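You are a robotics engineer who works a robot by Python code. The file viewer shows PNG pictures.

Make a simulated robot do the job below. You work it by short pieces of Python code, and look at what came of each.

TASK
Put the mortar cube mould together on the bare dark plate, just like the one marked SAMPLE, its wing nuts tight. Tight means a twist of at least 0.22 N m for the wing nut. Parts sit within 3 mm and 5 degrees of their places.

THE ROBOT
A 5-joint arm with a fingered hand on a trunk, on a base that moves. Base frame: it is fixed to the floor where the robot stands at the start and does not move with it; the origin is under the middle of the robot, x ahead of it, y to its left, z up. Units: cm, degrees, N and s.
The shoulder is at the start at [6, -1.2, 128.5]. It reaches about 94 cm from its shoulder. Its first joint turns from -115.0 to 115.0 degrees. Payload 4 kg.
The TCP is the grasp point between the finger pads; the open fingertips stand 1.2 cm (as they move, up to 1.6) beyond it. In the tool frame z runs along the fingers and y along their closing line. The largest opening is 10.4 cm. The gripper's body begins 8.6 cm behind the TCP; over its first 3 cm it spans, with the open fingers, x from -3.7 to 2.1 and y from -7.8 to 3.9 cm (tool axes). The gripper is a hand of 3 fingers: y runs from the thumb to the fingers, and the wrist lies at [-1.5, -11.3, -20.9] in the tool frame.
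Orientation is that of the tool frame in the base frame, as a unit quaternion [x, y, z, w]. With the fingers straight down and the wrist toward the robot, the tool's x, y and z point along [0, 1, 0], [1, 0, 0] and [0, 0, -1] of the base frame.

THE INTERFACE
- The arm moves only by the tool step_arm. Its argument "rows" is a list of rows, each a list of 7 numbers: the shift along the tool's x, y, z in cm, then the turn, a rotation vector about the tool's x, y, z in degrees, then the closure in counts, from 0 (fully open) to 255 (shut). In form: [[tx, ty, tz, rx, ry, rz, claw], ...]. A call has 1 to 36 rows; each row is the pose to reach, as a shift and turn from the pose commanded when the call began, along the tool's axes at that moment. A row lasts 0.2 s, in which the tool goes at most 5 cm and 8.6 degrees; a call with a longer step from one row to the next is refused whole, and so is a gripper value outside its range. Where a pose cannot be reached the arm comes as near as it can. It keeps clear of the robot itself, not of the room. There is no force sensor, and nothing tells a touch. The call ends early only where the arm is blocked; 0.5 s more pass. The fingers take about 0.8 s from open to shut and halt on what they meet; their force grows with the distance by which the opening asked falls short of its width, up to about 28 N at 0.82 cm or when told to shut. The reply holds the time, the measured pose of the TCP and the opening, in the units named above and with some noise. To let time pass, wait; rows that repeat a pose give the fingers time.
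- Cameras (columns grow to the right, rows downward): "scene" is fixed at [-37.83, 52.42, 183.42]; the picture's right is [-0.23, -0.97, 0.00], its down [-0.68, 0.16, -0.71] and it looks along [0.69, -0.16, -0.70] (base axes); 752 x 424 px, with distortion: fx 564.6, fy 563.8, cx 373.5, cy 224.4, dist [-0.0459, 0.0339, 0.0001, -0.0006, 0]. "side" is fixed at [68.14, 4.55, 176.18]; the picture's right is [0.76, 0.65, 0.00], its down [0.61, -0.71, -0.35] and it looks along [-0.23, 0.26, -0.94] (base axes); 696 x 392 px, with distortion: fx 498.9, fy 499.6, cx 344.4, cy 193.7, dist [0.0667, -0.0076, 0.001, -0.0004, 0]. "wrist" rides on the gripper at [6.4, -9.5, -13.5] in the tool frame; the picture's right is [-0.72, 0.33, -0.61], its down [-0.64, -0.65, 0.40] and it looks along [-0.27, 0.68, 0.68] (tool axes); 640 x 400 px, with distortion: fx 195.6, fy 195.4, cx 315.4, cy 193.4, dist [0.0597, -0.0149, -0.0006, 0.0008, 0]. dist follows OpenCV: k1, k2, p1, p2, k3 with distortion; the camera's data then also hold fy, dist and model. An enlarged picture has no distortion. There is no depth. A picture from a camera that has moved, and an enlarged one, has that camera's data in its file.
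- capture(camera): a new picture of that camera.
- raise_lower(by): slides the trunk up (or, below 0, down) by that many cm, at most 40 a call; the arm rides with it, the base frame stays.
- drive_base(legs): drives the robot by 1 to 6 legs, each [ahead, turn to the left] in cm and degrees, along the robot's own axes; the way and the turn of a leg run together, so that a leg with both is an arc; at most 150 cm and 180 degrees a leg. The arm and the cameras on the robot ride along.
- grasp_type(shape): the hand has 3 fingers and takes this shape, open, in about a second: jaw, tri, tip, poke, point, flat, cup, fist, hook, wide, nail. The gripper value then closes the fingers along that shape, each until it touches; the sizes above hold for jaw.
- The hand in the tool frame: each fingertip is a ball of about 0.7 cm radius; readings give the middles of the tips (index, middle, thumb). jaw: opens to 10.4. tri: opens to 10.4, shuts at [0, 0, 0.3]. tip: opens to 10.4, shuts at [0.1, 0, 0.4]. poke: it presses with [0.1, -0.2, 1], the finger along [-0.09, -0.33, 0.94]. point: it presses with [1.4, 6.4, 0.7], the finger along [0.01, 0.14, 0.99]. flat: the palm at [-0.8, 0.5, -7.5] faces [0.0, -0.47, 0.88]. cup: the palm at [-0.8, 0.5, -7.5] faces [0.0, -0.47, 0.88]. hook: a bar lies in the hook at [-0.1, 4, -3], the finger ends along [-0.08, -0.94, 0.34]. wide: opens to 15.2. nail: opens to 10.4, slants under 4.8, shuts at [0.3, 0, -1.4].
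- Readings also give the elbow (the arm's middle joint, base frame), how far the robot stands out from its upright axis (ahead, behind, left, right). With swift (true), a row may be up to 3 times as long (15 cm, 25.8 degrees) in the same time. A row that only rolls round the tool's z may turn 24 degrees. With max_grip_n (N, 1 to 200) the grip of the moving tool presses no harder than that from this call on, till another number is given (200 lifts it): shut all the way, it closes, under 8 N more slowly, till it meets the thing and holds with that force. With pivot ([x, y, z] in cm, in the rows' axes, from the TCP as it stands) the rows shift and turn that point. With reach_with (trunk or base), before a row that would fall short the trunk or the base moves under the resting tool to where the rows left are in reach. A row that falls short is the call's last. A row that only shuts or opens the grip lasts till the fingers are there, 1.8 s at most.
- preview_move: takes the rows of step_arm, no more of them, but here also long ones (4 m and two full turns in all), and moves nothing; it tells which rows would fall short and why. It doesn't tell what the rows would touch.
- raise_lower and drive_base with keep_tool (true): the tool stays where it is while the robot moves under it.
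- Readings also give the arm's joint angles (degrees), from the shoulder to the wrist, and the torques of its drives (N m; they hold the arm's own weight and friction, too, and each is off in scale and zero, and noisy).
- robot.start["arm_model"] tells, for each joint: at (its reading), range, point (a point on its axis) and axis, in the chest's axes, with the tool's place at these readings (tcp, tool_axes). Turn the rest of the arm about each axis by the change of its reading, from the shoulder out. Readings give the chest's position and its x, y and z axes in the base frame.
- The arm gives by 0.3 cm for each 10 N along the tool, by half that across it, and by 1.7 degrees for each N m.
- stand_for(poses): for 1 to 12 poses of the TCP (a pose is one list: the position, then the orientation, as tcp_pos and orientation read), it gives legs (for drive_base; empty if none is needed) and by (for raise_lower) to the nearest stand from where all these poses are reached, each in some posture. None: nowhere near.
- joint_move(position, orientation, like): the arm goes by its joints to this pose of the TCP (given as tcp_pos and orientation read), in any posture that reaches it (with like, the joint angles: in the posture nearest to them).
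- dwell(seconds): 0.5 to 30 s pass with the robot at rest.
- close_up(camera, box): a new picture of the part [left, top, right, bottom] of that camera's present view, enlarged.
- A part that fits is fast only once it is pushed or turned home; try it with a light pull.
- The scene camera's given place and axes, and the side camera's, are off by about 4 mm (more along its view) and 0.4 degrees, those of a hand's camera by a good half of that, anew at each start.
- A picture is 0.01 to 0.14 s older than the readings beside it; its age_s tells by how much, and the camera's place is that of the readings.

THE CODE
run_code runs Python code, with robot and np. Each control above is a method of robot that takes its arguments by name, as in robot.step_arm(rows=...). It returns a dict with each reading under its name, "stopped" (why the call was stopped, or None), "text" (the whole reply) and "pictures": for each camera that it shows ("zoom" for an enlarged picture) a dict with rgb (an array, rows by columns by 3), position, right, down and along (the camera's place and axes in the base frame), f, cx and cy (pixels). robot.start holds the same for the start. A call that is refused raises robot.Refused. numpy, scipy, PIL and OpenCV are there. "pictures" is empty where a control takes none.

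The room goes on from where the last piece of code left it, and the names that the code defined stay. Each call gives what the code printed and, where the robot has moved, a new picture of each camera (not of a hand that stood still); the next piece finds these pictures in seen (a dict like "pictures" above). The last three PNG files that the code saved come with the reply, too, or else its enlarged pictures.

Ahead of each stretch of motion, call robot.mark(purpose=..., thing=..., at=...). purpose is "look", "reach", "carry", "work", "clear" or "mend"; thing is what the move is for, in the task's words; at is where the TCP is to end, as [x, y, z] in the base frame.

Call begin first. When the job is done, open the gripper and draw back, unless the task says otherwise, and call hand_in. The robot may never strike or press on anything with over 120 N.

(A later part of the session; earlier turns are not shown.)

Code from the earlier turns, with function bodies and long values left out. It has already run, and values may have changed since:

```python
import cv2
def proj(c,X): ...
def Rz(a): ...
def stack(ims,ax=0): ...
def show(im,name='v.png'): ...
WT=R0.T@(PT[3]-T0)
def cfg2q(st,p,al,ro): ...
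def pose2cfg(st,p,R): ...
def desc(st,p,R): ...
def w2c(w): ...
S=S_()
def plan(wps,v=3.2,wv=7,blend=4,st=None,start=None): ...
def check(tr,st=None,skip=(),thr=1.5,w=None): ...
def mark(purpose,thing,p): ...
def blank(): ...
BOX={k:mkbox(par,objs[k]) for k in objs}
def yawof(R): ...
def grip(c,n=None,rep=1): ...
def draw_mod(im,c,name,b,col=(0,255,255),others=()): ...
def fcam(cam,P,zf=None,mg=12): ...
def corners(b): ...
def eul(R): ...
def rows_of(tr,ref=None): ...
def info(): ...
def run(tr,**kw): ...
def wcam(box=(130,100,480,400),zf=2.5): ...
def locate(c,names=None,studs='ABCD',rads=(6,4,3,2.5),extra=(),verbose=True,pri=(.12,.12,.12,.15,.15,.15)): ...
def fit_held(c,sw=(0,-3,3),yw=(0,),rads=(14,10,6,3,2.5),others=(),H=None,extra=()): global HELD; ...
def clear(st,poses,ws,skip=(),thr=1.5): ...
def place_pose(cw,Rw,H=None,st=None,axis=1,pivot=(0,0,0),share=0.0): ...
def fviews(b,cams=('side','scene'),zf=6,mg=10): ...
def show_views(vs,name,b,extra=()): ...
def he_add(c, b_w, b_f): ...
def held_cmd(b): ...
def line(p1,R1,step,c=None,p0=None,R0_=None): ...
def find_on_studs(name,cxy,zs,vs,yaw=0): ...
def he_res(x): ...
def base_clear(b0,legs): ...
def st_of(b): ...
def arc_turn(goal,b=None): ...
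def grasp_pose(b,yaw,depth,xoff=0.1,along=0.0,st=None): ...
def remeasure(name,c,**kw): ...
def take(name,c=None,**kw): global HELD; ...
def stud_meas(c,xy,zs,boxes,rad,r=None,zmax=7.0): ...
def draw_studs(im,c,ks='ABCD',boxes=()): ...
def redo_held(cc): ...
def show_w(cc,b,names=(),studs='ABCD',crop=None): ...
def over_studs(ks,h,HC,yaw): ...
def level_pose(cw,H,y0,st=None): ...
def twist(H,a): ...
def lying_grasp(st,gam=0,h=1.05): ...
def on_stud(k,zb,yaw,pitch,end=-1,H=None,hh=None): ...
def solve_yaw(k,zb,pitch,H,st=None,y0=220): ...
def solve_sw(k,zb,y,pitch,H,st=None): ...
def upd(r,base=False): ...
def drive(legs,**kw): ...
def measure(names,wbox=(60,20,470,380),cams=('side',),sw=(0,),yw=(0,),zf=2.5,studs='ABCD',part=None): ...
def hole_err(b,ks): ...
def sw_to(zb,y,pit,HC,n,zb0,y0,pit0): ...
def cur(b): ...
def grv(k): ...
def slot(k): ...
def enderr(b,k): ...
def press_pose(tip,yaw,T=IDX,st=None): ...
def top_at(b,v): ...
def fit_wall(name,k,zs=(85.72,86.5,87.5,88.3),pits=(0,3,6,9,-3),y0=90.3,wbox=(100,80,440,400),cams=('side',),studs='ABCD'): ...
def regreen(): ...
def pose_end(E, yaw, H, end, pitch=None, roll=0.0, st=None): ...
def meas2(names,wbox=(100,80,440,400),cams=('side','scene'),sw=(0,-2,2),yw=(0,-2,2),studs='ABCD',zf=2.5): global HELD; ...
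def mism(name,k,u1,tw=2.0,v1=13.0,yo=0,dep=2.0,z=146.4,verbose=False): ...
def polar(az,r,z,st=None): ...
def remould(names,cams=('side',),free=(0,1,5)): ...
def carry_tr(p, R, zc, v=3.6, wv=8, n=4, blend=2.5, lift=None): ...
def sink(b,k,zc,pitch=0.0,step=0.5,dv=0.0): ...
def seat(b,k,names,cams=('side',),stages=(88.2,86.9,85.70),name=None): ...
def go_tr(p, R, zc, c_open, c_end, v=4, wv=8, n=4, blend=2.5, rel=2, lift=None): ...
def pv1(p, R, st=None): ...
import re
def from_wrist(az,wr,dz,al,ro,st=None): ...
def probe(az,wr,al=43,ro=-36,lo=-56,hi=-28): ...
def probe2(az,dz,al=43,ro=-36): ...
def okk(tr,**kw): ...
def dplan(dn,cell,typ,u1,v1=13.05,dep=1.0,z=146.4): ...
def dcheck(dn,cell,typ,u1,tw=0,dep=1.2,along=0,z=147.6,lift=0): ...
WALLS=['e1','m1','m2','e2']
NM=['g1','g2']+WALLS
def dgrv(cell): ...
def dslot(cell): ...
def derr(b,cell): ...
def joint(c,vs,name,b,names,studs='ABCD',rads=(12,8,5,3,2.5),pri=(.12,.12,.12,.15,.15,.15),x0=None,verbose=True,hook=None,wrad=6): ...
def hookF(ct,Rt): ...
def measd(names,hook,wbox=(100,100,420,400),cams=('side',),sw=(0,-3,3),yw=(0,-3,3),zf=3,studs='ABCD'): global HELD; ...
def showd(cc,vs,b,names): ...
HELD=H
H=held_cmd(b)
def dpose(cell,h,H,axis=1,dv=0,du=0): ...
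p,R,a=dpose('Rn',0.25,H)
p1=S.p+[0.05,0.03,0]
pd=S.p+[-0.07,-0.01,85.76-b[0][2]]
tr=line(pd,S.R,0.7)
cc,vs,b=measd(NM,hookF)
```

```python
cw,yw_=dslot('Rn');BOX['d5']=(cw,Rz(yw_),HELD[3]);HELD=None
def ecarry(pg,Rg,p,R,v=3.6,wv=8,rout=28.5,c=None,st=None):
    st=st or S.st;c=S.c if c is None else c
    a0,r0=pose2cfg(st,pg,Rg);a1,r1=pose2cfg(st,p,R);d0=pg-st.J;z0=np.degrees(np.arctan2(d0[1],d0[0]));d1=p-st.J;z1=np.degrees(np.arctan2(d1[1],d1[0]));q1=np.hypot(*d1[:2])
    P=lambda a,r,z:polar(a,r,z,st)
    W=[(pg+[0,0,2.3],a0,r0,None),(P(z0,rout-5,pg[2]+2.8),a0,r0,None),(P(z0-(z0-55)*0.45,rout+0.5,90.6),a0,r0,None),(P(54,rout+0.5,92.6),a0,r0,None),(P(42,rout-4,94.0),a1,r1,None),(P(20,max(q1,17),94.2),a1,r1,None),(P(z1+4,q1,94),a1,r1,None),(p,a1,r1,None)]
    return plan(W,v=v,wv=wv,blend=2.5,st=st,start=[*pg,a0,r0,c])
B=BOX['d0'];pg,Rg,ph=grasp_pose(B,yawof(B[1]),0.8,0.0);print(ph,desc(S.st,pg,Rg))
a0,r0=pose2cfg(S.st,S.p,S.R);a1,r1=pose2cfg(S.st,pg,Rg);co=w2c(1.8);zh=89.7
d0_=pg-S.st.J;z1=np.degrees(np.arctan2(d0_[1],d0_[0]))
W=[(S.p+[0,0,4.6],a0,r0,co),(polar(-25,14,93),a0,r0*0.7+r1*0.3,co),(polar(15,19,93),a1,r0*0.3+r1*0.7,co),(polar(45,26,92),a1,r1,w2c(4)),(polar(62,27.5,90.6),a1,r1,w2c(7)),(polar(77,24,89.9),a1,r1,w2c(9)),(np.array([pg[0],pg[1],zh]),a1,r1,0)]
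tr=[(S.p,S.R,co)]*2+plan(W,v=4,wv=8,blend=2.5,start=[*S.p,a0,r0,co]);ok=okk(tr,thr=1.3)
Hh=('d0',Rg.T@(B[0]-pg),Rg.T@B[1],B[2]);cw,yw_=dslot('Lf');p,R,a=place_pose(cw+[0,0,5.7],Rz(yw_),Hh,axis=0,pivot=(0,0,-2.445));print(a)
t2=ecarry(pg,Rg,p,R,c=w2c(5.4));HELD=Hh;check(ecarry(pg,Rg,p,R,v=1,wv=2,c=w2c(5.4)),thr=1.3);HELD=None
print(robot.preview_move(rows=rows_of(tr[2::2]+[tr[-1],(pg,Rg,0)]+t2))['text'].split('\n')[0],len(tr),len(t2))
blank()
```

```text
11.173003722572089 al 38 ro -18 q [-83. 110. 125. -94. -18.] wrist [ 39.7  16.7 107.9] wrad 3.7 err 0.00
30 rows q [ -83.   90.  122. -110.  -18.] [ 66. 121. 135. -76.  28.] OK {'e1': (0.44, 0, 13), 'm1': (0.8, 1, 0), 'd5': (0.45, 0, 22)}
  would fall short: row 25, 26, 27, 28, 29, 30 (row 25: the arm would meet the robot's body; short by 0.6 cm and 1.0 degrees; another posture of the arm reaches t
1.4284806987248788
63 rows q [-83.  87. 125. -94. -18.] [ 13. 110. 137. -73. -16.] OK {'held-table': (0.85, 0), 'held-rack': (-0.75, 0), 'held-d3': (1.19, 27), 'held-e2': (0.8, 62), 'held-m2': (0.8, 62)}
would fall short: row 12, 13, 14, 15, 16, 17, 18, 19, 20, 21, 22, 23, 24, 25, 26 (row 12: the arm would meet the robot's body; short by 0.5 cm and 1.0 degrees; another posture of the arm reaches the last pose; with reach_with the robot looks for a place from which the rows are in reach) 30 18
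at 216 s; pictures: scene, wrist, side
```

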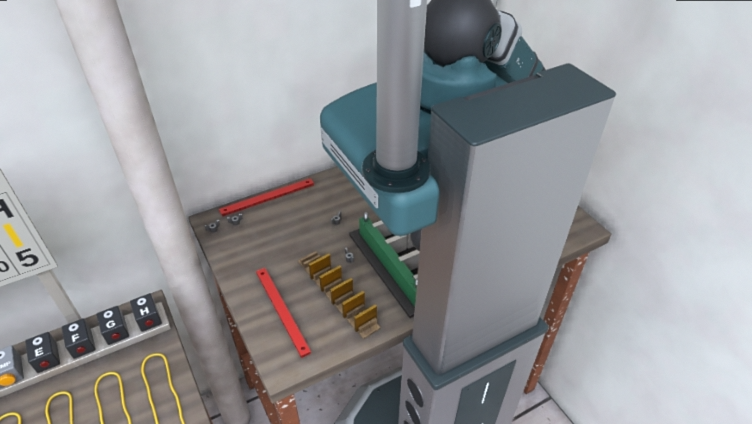

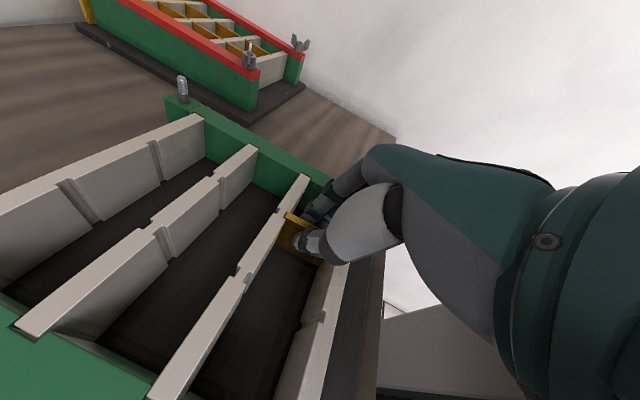

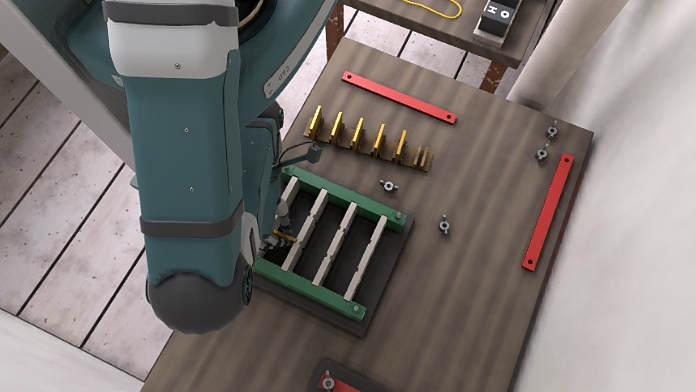

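```python
def wdesc(tr,st=None):
    st=st or S.st
    for i,(p,R,c) in enumerate(tr):
        q=cfg2q(st,p,*pose2cfg(st,p,R));w=Rz(q[0]-st.h)@(p+R@WT-st.J)
        if -q[0]>48: print(i+1,'az %.0f wr %.1f dz %.1f'%(-q[0],w[0],w[2]),end=' | ')
    print()
def pvall(tr):
    idx=sorted(set(int(round(i)) for i in np.linspace(0,len(tr)-1,min(len(tr),36))));t=robot.preview_move(rows=rows_of([tr[i] for i in idx]))['text'].split('\n')[0]
    m=re.search(r'\(row (\d+):',t);return t[:30]+((' first bad: %d '%(idx[int(m.group(1))-1]+1)+t[m.start():m.start()+90]) if m else '')
zh=89.4
W=[(S.p+[0,0,4.6],a0,r0,co),(polar(-25,14,93),a0,r0*0.7+r1*0.3,co),(polar(15,19,93),a1,r0*0.3+r1*0.7,co),(polar(45,27,91.5),a1,r1,w2c(4)),(polar(62,29,89.9),a1,r1,w2c(7)),(polar(77,26,89.4),a1,r1,w2c(9)),(np.array([pg[0],pg[1],zh]),a1,r1,0)]
tr=[(S.p,S.R,co)]*2+plan(W,v=4,wv=8,blend=2.5,start=[*S.p,a0,r0,co]);ok=okk(tr,thr=1.3);wdesc(tr)
t2=ecarry(pg,Rg,p,R,c=w2c(5.4),rout=30);wdesc(t2)
print(len(tr),pvall(tr[2::3]+[tr[-1],(pg,Rg,0)]+t2))
blank()
```

```text
31 rows q [ -83.   90.  122. -110.  -18.] [ 66. 121. 135. -73.  28.] OK {'e1': (0.44, 0, 13), 'm1': (0.8, 1, 0), 'd5': (0.45, 0, 22), 'd1': (1.02, 27, 22)}
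  would fall short: row 28 (row 28: the arm can't take that pose from this posture; short by 3.8 cm and 356.0 degrees; another posture of the arm reaches the last
24 az 51 wr 15.9 dz -34.7 | 25 az 59 wr 16.8 dz -35.4 | 26 az 66 wr 16.1 dz -35.8 | 27 az 74 wr 14.5 dz -36.1 | 28 az 77 wr 11.1 dz -36.2 | 29 az 80 wr 7.4 dz -36.2 | 30 az 82 wr 4.6 dz -36.2 | 31 az 83 wr 3.7 dz -36.2 | 
1 az 83 wr 3.7 dz -37.6 | 2 az 83 wr 5.5 dz -36.1 | 3 az 83 wr 9.0 dz -35.9 | 4 az 83 wr 12.6 dz -35.7 | 5 az 78 wr 15.3 dz -35.4 | 6 az 72 wr 17.6 dz -35.1 | 7 az 66 wr 18.6 dz -34.5 | 8 az 60 wr 18.5 dz -33.7 | 9 az 53 wr 18.3 dz -32.9 | 
31 would fall short: row 10, 18 ( first bad: 10 (row 10: the arm can't take that pose from this posture; short by 10.4 cm and 351.0 degree
at 216 s; pictures: scene, wrist, side
```

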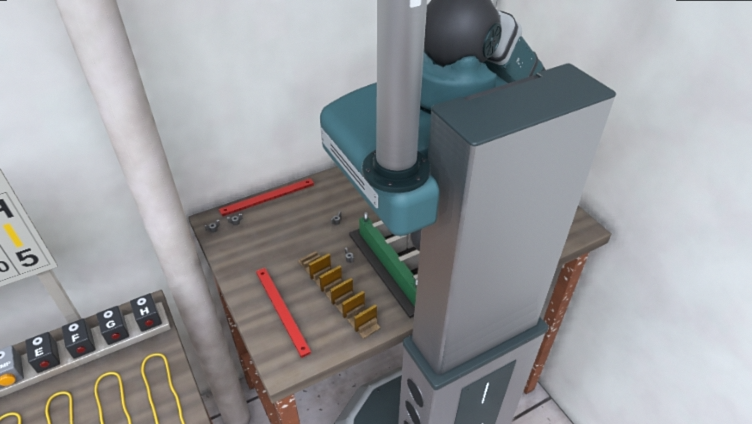

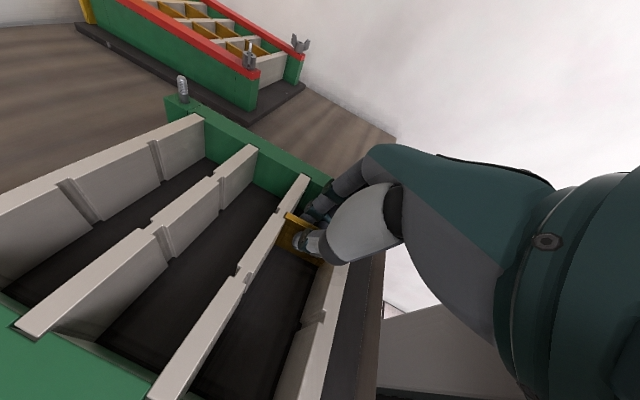

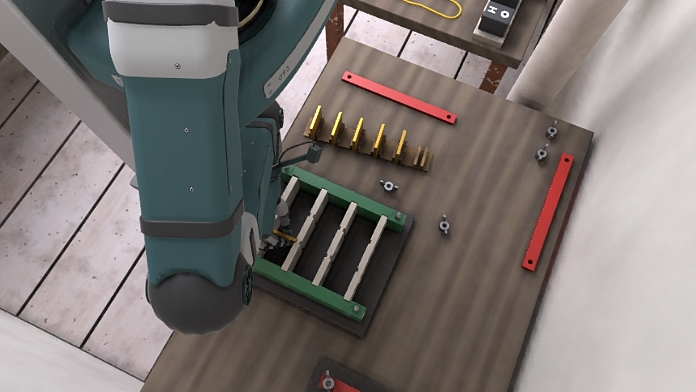

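```python
if '_rows_of' not in globals(): _rows_of=rows_of
def rows_of(tr,ref=None):
    rows=_rows_of(tr,ref);pv_=np.zeros(3)
    for r in rows:
        v=np.array(r[3:6]);n=np.linalg.norm(v)
        if n>90:
            w=v*(n-360)/n
            if np.linalg.norm(w-pv_)<np.linalg.norm(v-pv_): v=w;r[3:6]=[float(x) for x in v]
        pv_=v
    return rows
print(pvall(tr));print(pvall(tr[2::2]+[tr[-1],(pg,Rg,0)]+t2));blank()
```

```text
every row is in reach
every row is in reach
at 216 s; pictures: scene, wrist, side
```

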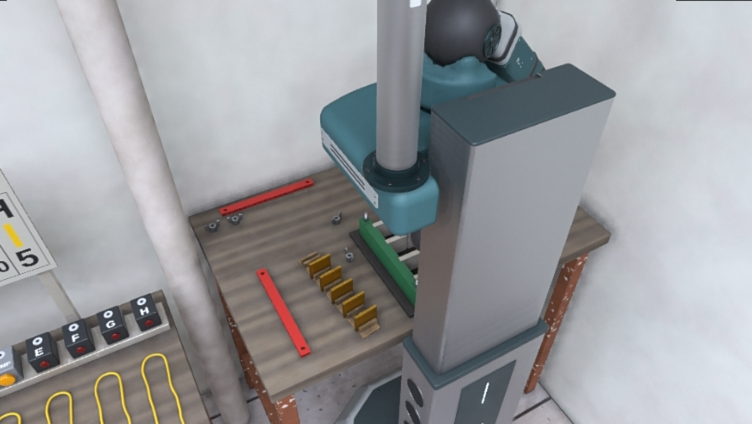

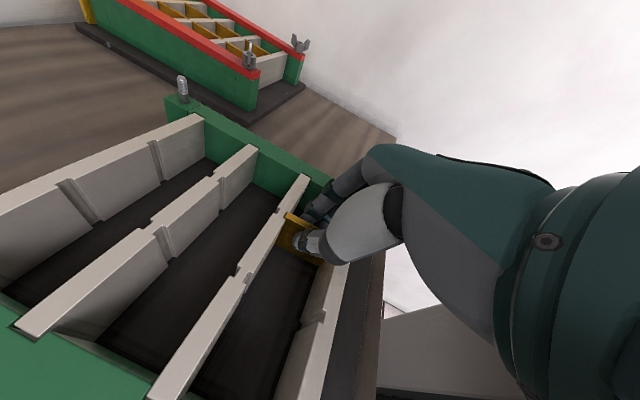

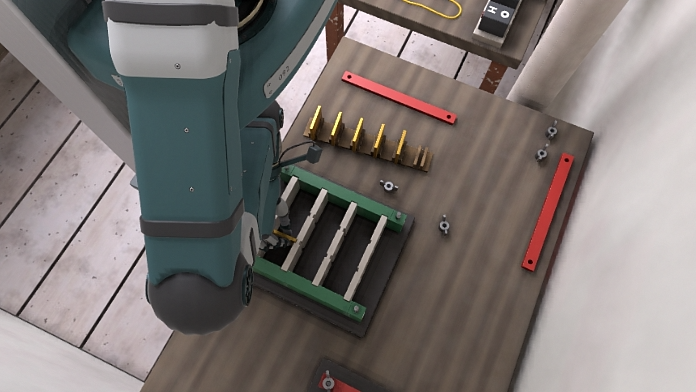

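```python
mark('clear','brass divider',S.p+[0,0,5]);run(tr[:5])
mark('reach','brass divider',pg);ok=run(tr[5:]);info()
if ok:
    r=robot.grasp_type(shape='tip');upd(r);S.c=0;info();print(r['text'][:400])
    c=wcam((100,60,440,400),2.5);DN=['d0','d1','d2','d3','d4'];cc=locate(c,names=DN+['r1'],studs='',rads=(25,18,12,8,5,3,2.5),pri=(.3,.3,.2,.2,.2,.2));im=cc['rgb'].copy()
    for k in DN+['r1']: draw_mod(im,cc,k,BOX[k],others=[BOX[j] for j in BOX if j!=k])
    show(im,'w.png');show(remould(NM+['d5'])[200:1100,250:1300])
```

```text
t 224.1 St(39.22,13.05,h=0.17,z=146.4) p [40.75 28.26 89.4 ] meas-cmd [ 0.1  -0.08  0.  ] [-0.18 -0.17  0.1 ] w 9.7 q [-82.6 107.4 129.5 -95.2 -18.6] tq [-0.54 -8.02  5.37 -0.61  0.12] tips [ 0.57  5.83  0.33 -1.16  5.87  0.42  0.   -5.86  0.09]
t 225.0 St(39.21,13.05,h=0.17,z=146.4) p [40.75 28.26 89.4 ] meas-cmd [ 0.11 -0.09  0.  ] [-0.18 -0.17  0.1 ] w 9.33 q [-82.6 107.4 129.5 -95.2 -18.6] tq [-0.42 -7.53  5.31 -0.63  0.15] tips [ 0.11  5.31  0.44 -0.94 -0.28 -4.23  0.   -5.86  0.09]
time_s: 225.0
tcp_pos: [31.84, 38.07, 89.4]
orientation: [-0.199, 0.975, 0.018, 0.097]
grip_width: 9.33
shape: tip
fingertips: [[0.11, 5.31, 0.44], [-0.94, -0.28, -4.23], [0.0, -5.86, 0.09]]
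joint angles: [-82.6, 107.4, 0.0, 129.5, 0.0, -95.2, -18.6]
joint torques: [-0.42, -7.53, -0.07, 5.31, -0.04, -0.63, 0.15]
elbow: [29.76, 53.8, 132.69]
trunk travel left (down, up): [-97.7, 1.3]
robot x, y, he
 locate [ 0.07  0.15 -0.01  0.06  0.07  0.03] {'d0': (116, 0.4), 'd1': (9, 0.3), 'd3': (47, 0.3), 'd4': (83, 0.3), 'r1': (99, 0.2)} tcp-cmd [ 0.34 -0.03  0.05] [-0.2  -0.24  0.08]
  g1 [52.66 -2.78 85.72] [-179.92    0.      0.  ] inl 169
  g2 [52.54 15.71 85.72] [ 0.06 -0.08 -0.12] inl 143
  e1 [43.25  6.34 85.72] [90.2  0.   0. ] inl 144
  m1 [49.51  6.49 85.72] [-89.74   0.     0.  ] inl 148
  m2 [55.69  6.47 85.72] [-89.59   0.     0.  ] inl 159
  e2 [61.85  6.49 85.72] [-89.91   0.     0.  ] inl 95
  d5 [46.4   3.66 85.72] [1.47 0.   0.  ] inl 81
at 228 s; pictures: scene, wrist, side, w.png, v.png
```

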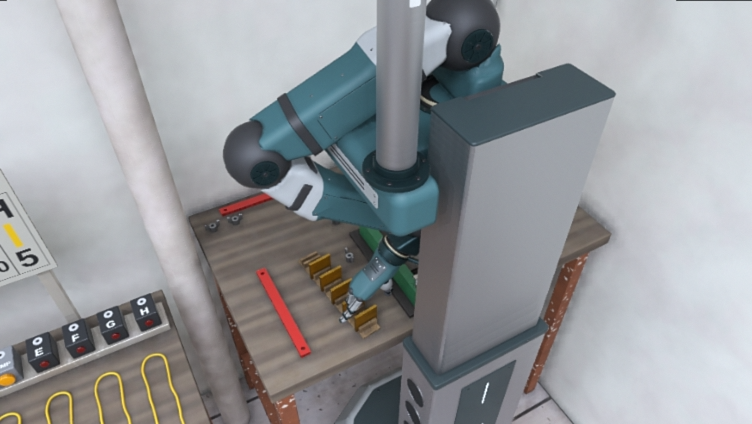

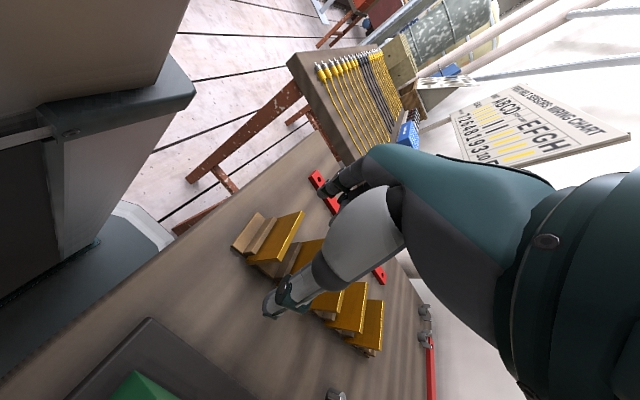

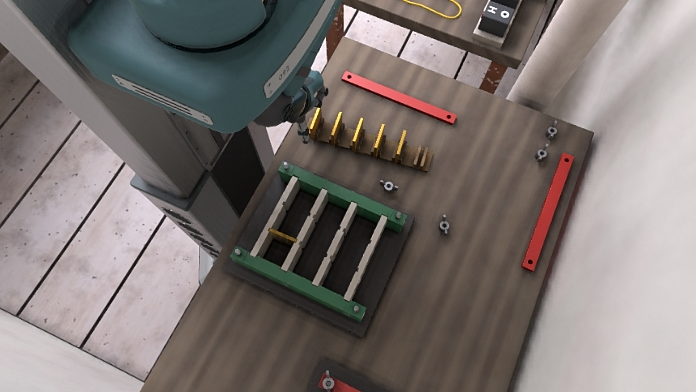

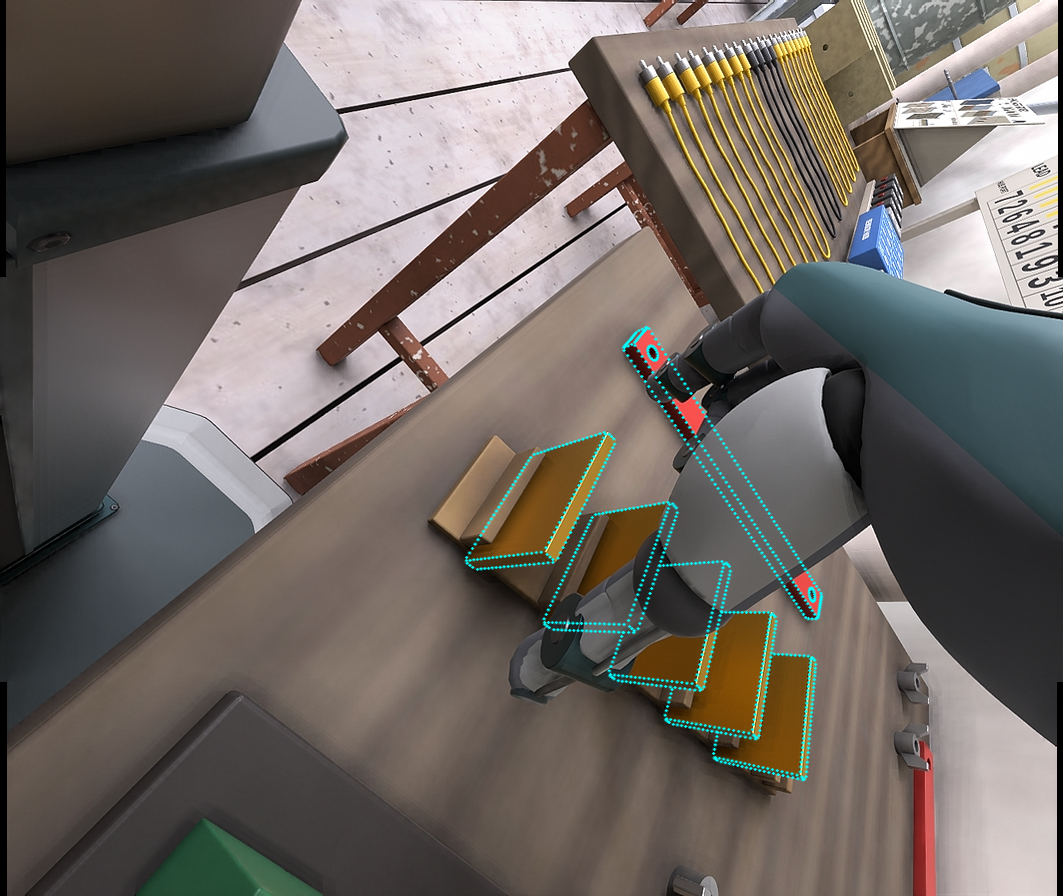

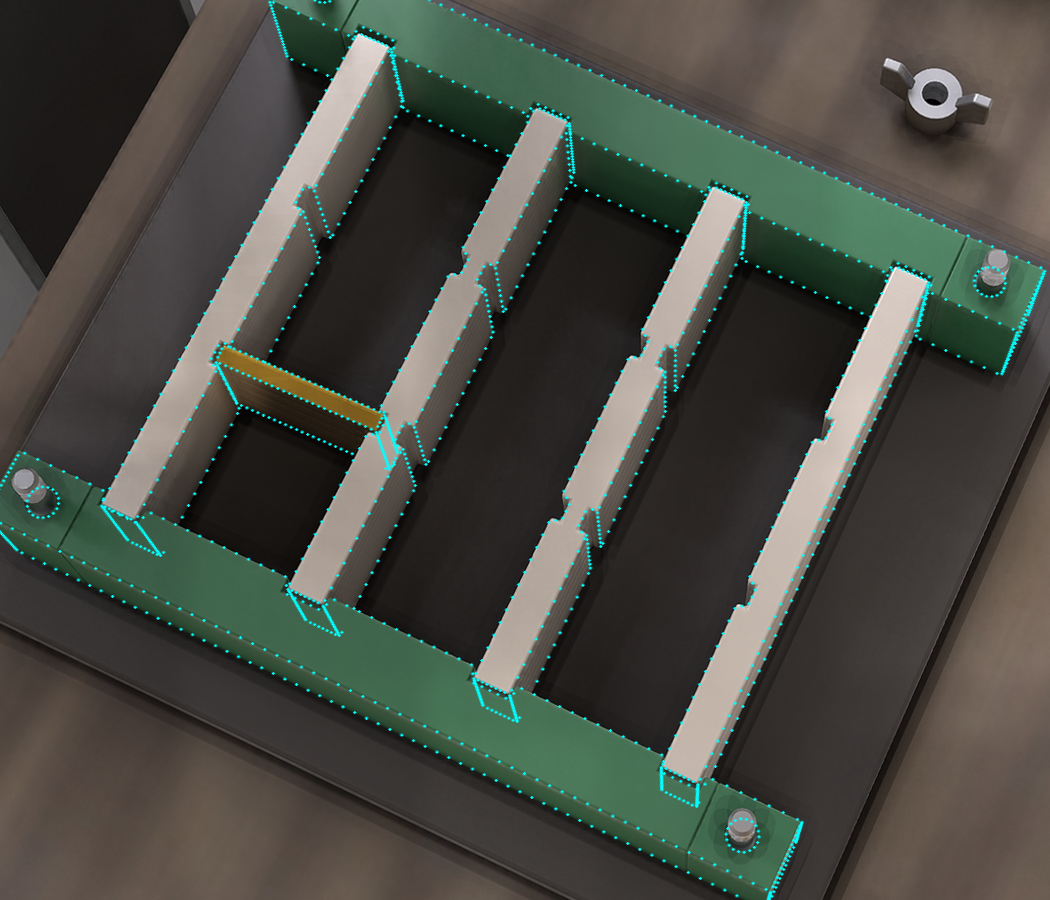

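```python
OFF=np.array([0.3,-0.03,0.05])
pg,Rg,ph=grasp_pose(B,yawof(B[1]),0.8,-0.05)
tr=line(pg-OFF,Rg,0.8,c=w2c(6.6));print(pvall(tr));run(tr);info()
def tipsw(cc): return cc['tp']+np.array(S.r['fingertips'])@cc['tR'].T
def tiperr(cc,B):
    T=(tipsw(cc)-B[0])@B[1];print('  index',T[0],'thumb',T[2]);return T
c=wcam((180,140,400,380),3);cc=locate(c,names=DN+['r1'],studs='',rads=(25,18,12,8,5,3,2.5),pri=(.3,.3,.2,.2,.2,.2));T=tiperr(cc,B)
im=cc['rgb'].copy();draw_mod(im,cc,'d0',B)
v=fcam('side',corners((B[0],B[1],(9,3,7))),6,10);v2=fcam('scene',corners((B[0],B[1],(9,3,7))),6,10)
ims=[im]
for w in(v,v2):
    i2=w['rgb'].copy();draw_mod(i2,w,'d0',B)
    for q in proj(w,tipsw(cc)[[0,2]]): cv2.circle(i2,(int(q[0]),int(q[1])),2,(255,0,0),-1);cv2.circle(i2,(int(q[0]),int(q[1])),int(0.7*w['f']/np.linalg.norm(w['C']-B[0])),(255,0,0),1)
    ims.append(i2)
show(stack([ims[0],stack(ims[1:],0)],1))
```

```text
every row is in reach
t 230.8 St(39.21,13.06,h=0.17,z=146.4) p [40.5  28.3  87.03] meas-cmd [0.01 0.05 0.13] [-0.1   0.06 -0.13] w 6.75 q [-83.4 110.  125.  -93.5 -17.6] tq [-0.47 -7.7   5.51 -0.66  0.12] tips [-0.02  4.    0.34 -0.91 -0.37 -4.82  0.05 -4.    0.34]
 locate [ 0.12  0.28 -0.04 -0.12  0.04  0.04] {'d0': (87, 0.4), 'd1': (4, 0.1), 'd2': (26, 0.2), 'd3': (87, 0.4), 'd4': (76, 0.3), 'r1': (99, 0.2)} tcp-cmd [0.3  0.08 0.14] [-0.02  0.03 -0.2 ]
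  index [ 4.11 -0.07  1.72] thumb [-3.89 -0.03  1.69]
at 231 s; pictures: scene, wrist, side, v.png
```

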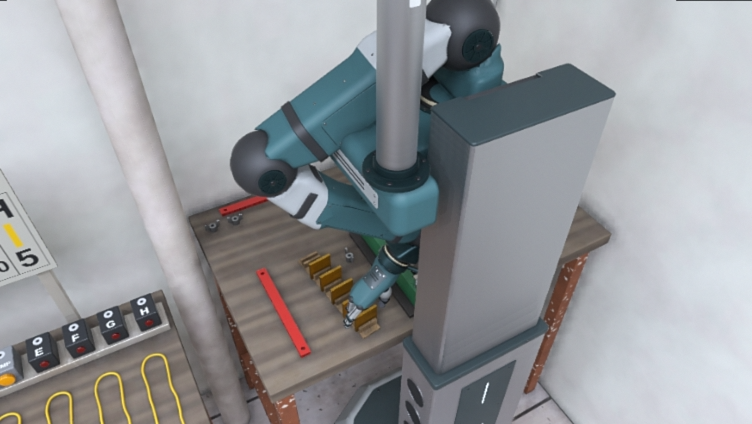

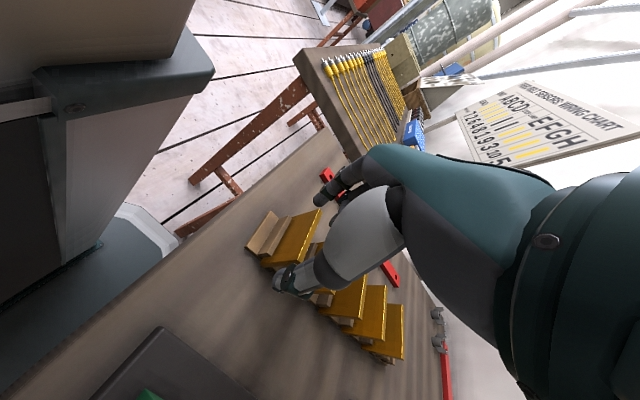

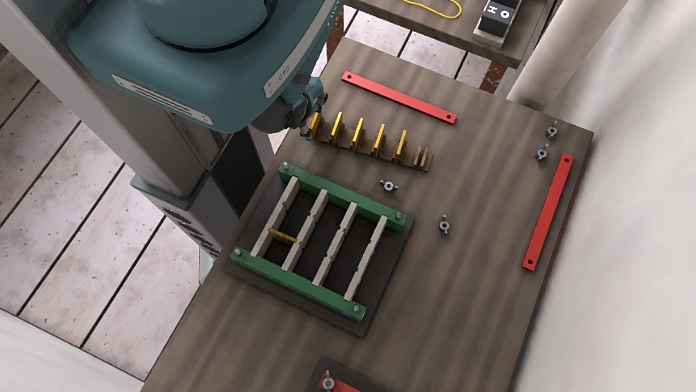

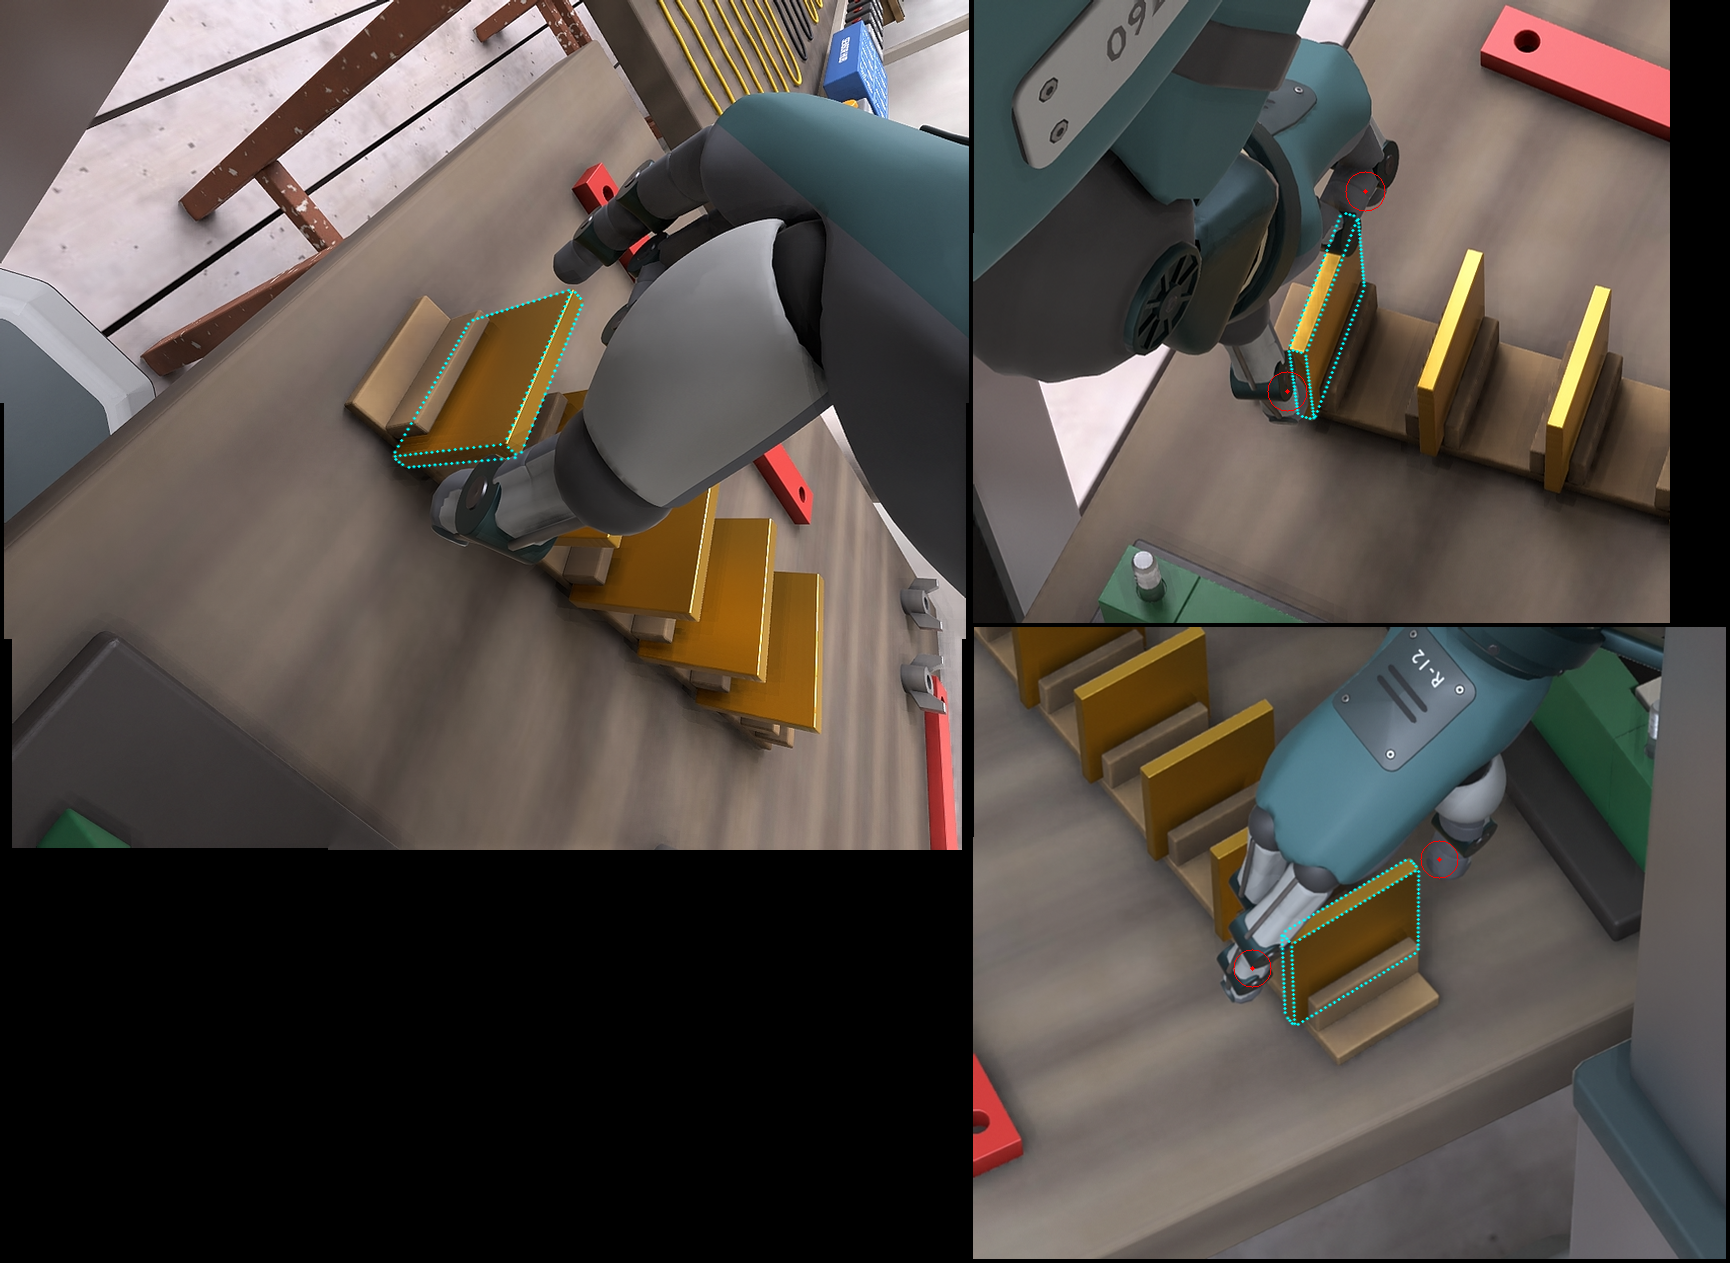

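```python
grip(w2c(4.3),9);info()
take('d0');HELD=(HELD[0],HELD[1]-S.R.T@(cc['tp']-S.p),HELD[2],HELD[3]);mark('carry','brass divider',[58.75,9.3,89.4]);pg0=S.p.copy()
tr=line(S.p+[0,0,1.8],S.R,0.6);print(pvall(tr));run(tr);info()
def hookE(ct,Rt):
    T=np.array(S.r['fingertips']);m=(T[0]+T[2])/2;return np.array([(m-ct)@Rt[:,0]/0.08,(m-ct)@Rt[:,1]/0.15])
c=wcam((180,140,400,380),3);b=fit_held(c,sw=(0,-3,3),yw=(0,-3,3));vs=fviews(b);cc,b=joint(c,vs,'d0',b,['d2','d3','d4','r1'],'',pri=(.3,.3,.2,.2,.2,.2),hook=hookE);print(b[0],eul(b[1]));tiperr(cc,b)
HELD=(HELD[0],cc['tR'].T@(b[0]-cc['tp']),cc['tR'].T@b[1],b[2]);showd(cc,vs,b,[])
```

```text
t 231.9 St(39.21,13.06,h=0.17,z=146.4) p [40.5  28.3  87.03] meas-cmd [0.   0.06 0.11] [-0.1   0.06 -0.13] w 4.96 q [-83.4 110.  125.  -93.5 -17.6] tq [-0.35 -7.23  5.15 -0.78  0.13] tips [ 0.01  3.19  0.29 -0.91 -0.36 -5.37 -0.08 -3.32  0.32]
every row is in reach
t 233.0 St(39.21,13.07,h=0.17,z=146.4) p [40.5  28.3  88.83] meas-cmd [ 0.05  0.13 -0.03] [-0.1   0.06 -0.12] w 4.87 q [-83.5 108.  128.4 -94.9 -17.6] tq [-0.21 -8.11  5.63 -0.87  0.09] tips [ 0.01  3.19  0.29 -0.92 -0.32 -5.94 -0.08 -3.32  0.32]
 fit d0 [-0.   -0.    0.   -0.01 -0.02 -0.  ] sd [0.04 0.05 0.07 0.39 0.29 0.25] n [88] med 0.12 inl 92
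  held: pos [40.46 28.4  86.9 ] ypr [96.23  0.78  2.15] in tool [0.48 0.02 2.01] slip [0.93 2.08 0.87]
 joint [ 0.28  0.04 -0.11  1.49 -1.5   0.88  0.04  0.21  0.1   0.03  0.07  0.05] [('part', 63, 0.3), ('part', 95, 0.2), ('part', 88, 0.2), ('d2', 40, 0.3), ('d3', 76, 0.5), ('d4', 91, 0.4), ('r1', 103, 0.2)] inl 534 sd [0.01 0.01 0.01] in tool [0.4  0.1  2.03]
[40.74 28.44 86.79] [97.1  -0.53  0.49]
  index [ 3.1  -0.02  1.76] thumb [-3.41 -0.17  1.8 ]
at 233 s; pictures: scene, wrist, side, v.png
```

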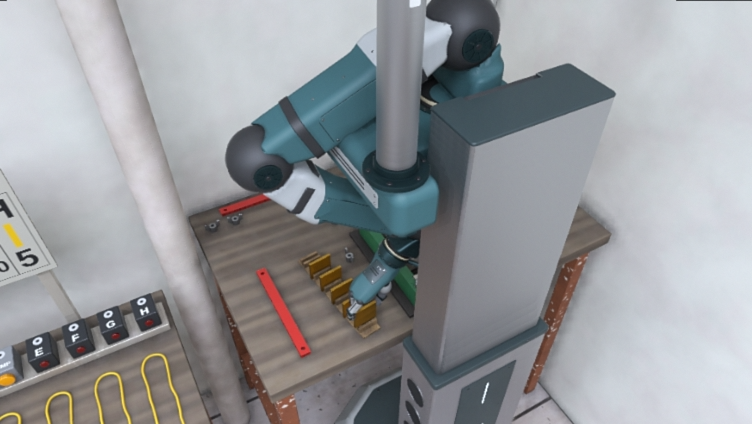

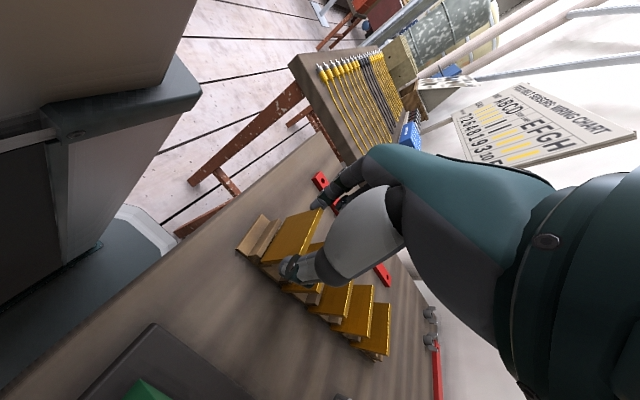

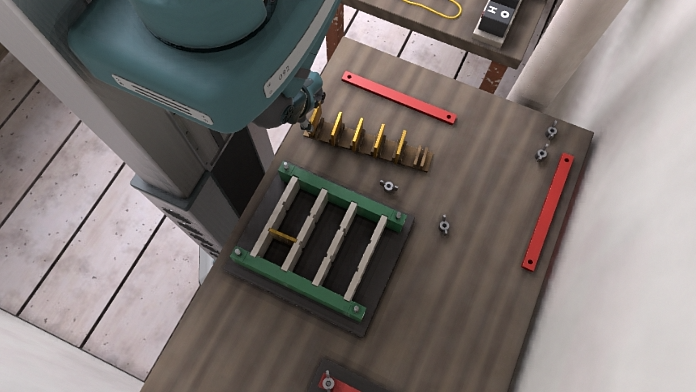

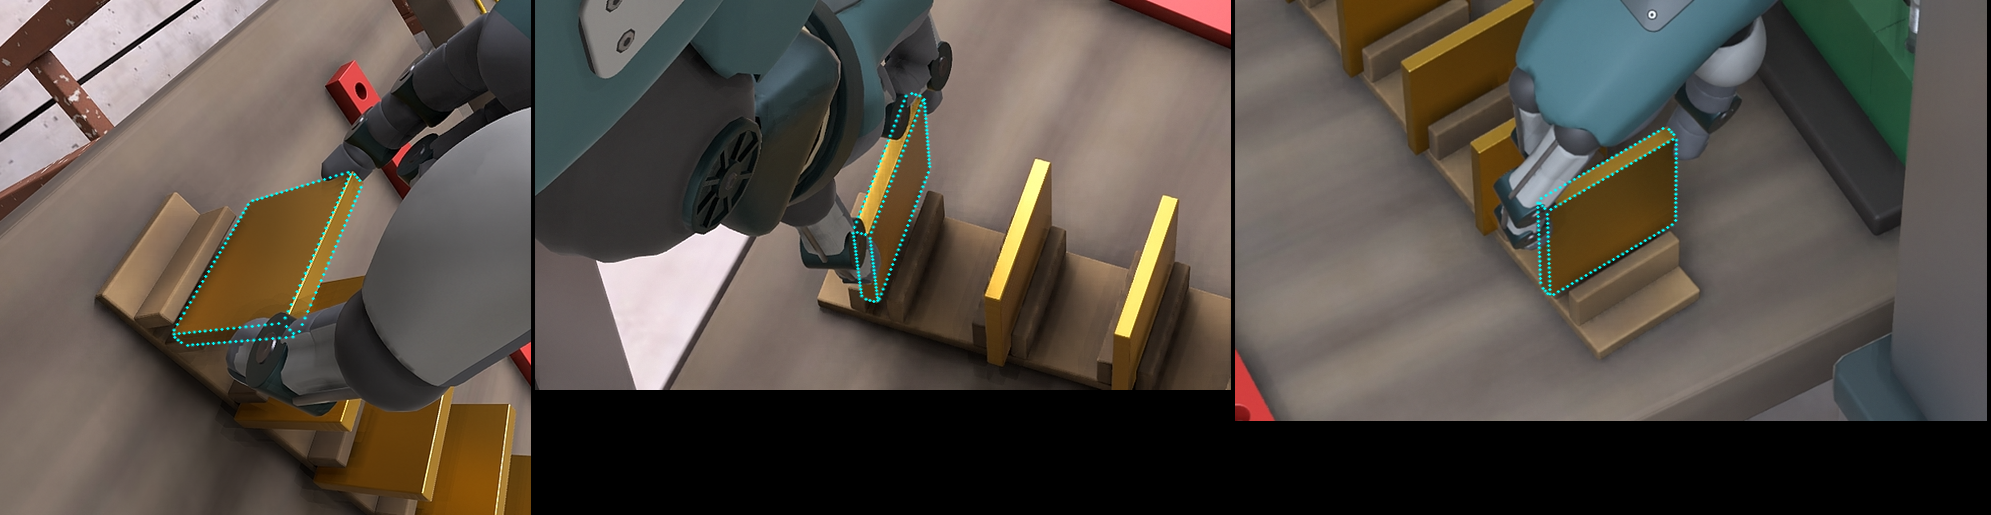

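```python
def ecarry2(p,R,v=3.6,wv=8,rout=30,zlow=89.8,zc=94.0):
    st=S.st;a0,r0=pose2cfg(st,S.p,S.R);a1,r1=pose2cfg(st,p,R);d0=S.p-st.J;z0=np.degrees(np.arctan2(d0[1],d0[0]));d1=p-st.J;z1=np.degrees(np.arctan2(d1[1],d1[0]));q1=np.hypot(*d1[:2])
    y0=yawof(S.R@HELD[2]);out=S.p+Rz(y0)@np.array([7.5,0,0]);out[2]=zlow;do=out-st.J;z0=np.degrees(np.arctan2(do[1],do[0]))
    W=[(out,a0,r0,None),(polar(z0-(z0-55)*0.4,rout+0.5,90.6),a0,r0,None),(polar(54,rout+0.5,92.6),a0,r0,None),(polar(42,rout-5,zc),a1,r1,None),(polar(20,min(max(q1,15),19),zc+0.2),a1,r1,None),(polar(z1+4,q1,zc),a1,r1,None),(p,a1,r1,None)]
    return plan(W,v=v,wv=wv,blend=2.5)
H=HELD;p,R,a=dpose('Lf',0.8,H,axis=0);print(a,p)
check(ecarry2(p,R,v=1,wv=2),thr=1.5);tr=ecarry2(p,R);t=pvall(tr);print(t)
```

```text
5.180672336481569 [58.84  9.69 93.46]
161 rows q [-87.  73. 107. -95. -18.] [  7. 108. 129.  33. 170.] OK {'held-rack': (0.34, 0), 'column': (1.43, 0, 42), 'held-d4': (0.64, 96), 'held-g2': (1.38, 152), 'held-m2': (0.77, 160), 'held-e2': (0.77, 160)}
would fall short: row 35 (row  first bad: 42 (row 35: the arm can't take that pose from this posture; short by 2.2 cm and 354.0 degrees
at 233 s; pictures: scene, wrist, side
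```

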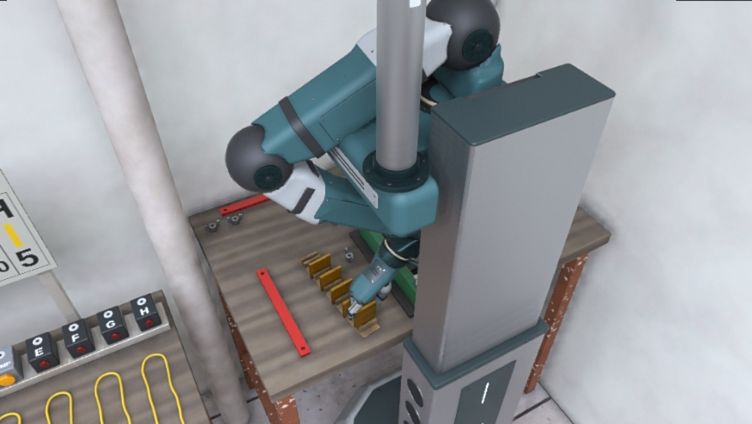

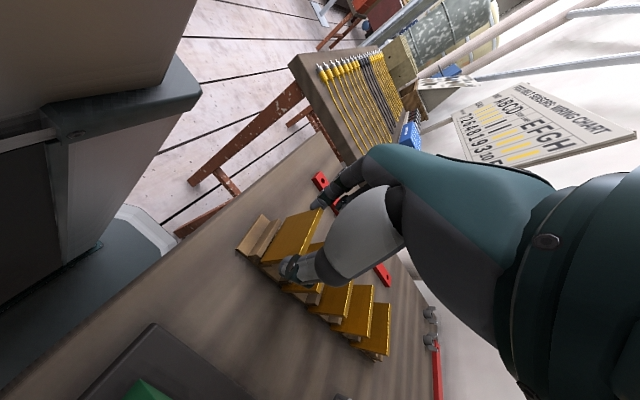

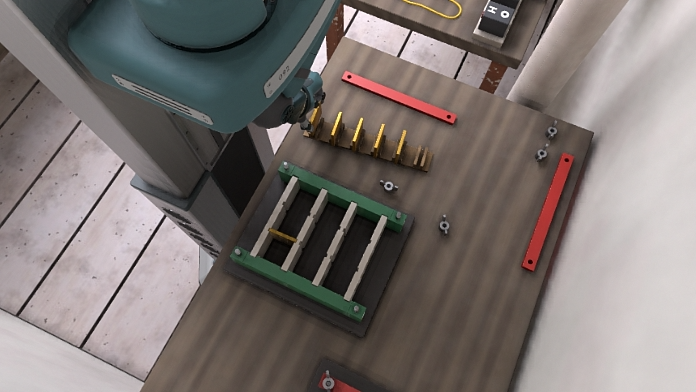

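```python
def dpose(cell,h,H,axis=1,dv=0,du=0):
    cw,yw=dslot(cell);s=np.sign(H[2][1,0] if axis==0 else H[2][0,0])
    return place_pose(cw+[du,dv,4.89+h],Rz(yw if s>0 else yw+180),H,axis=axis,pivot=(0,0,-2.445))
def minclear(tr,skip=(),w=None):
    cl=clear(S.st,[(p,R) for p,R,c in tr],[max(10.4*(1-c/255),w or 0) for p,R,c in tr],skip,2.0);return cl
p,R,a=dpose('Lf',0.8,H,axis=0);print(a,p,desc(S.st,p,R))
cl=minclear(ecarry2(p,R,v=1,wv=2));print(cl);tr=ecarry2(p,R);t=pvall(tr);print(len(tr),t)
NM=['g1','g2']+WALLS
if t.startswith('every') and min(v[0] for k,v in cl.items() if k!='held-rack')>0.7:
    run(tr);info();cc,vs,b=measd(NM,hookE,wbox=(100,100,420,400));derr(b,'Lf');showd(cc,vs,b,NM)
```

```text
1.1495949534575662 [58.67  9.19 93.48] al 38 ro -17 q [ 13.  95. 136. -88. -17.] wrist [ 47.5  11.2 114.4] wrad 8.5 err 0.00
{'held-rack': (0.34, 0), 'column': (1.43, 0, 42), 'held-d4': (1.33, 33), 'held-d3': (1.99, 31), 'held-g2': (1.38, 57), 'held-m2': (0.79, 65), 'held-e2': (0.79, 65)}
19 every row is in reach
t 237.7 St(39.21,13.07,h=0.17,z=146.4) p [58.67  9.19 93.48] meas-cmd [ 0.12 -0.04  0.08] [ 0.02 -0.06 -0.21] w 4.89 q [ 12.8  94.9 135.8 -88.4 -16.7] tq [-0.36 -8.63  4.88 -0.85  0.09] tips [-0.03  3.26  0.42 -0.92 -0.32 -5.94 -0.05 -3.21  0.31]
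 fit d0 [-0.    0.    0.   -0.01  0.08 -0.05] sd [0.03 0.04 0.07 0.24 0.54 0.32] n [90] med 0.07 inl 96
  held: pos [58.77  9.36 91.43] ypr [0.13 0.96 1.02] in tool [0.38 0.14 1.99] slip [ 0.99 -0.11 -0.2 ]
 joint [ 0.05 -0.04 -0.07 -0.24 -0.11  0.03 -0.04 -0.02  0.02  0.06 -0.08  0.04] [('part', 70, 0.3), ('part', 85, 0.2), ('g1', 48, 0.4), ('g2', 75, 0.3), ('m1', 72, 0.6), ('m2', 167, 0.1), ('e2', 74, 0.1), ('B', 40, 0.4)] inl 589 sd [0.01 0.01 0.01] in tool [0.35 0.18 2.05]
  wrist only [58.87  9.19 91.52] [0.23 0.84 1.  ] | joint [58.92  9.16 91.45] [0.26 0.73 0.76]
  near: dv -0.09 gap 0.23 h 0.87 | far: dv -0.09 gap -0.03 h 0.80 | ypr [0.26 0.73 0.76]
at 238 s; pictures: scene, wrist, side, v.png
```

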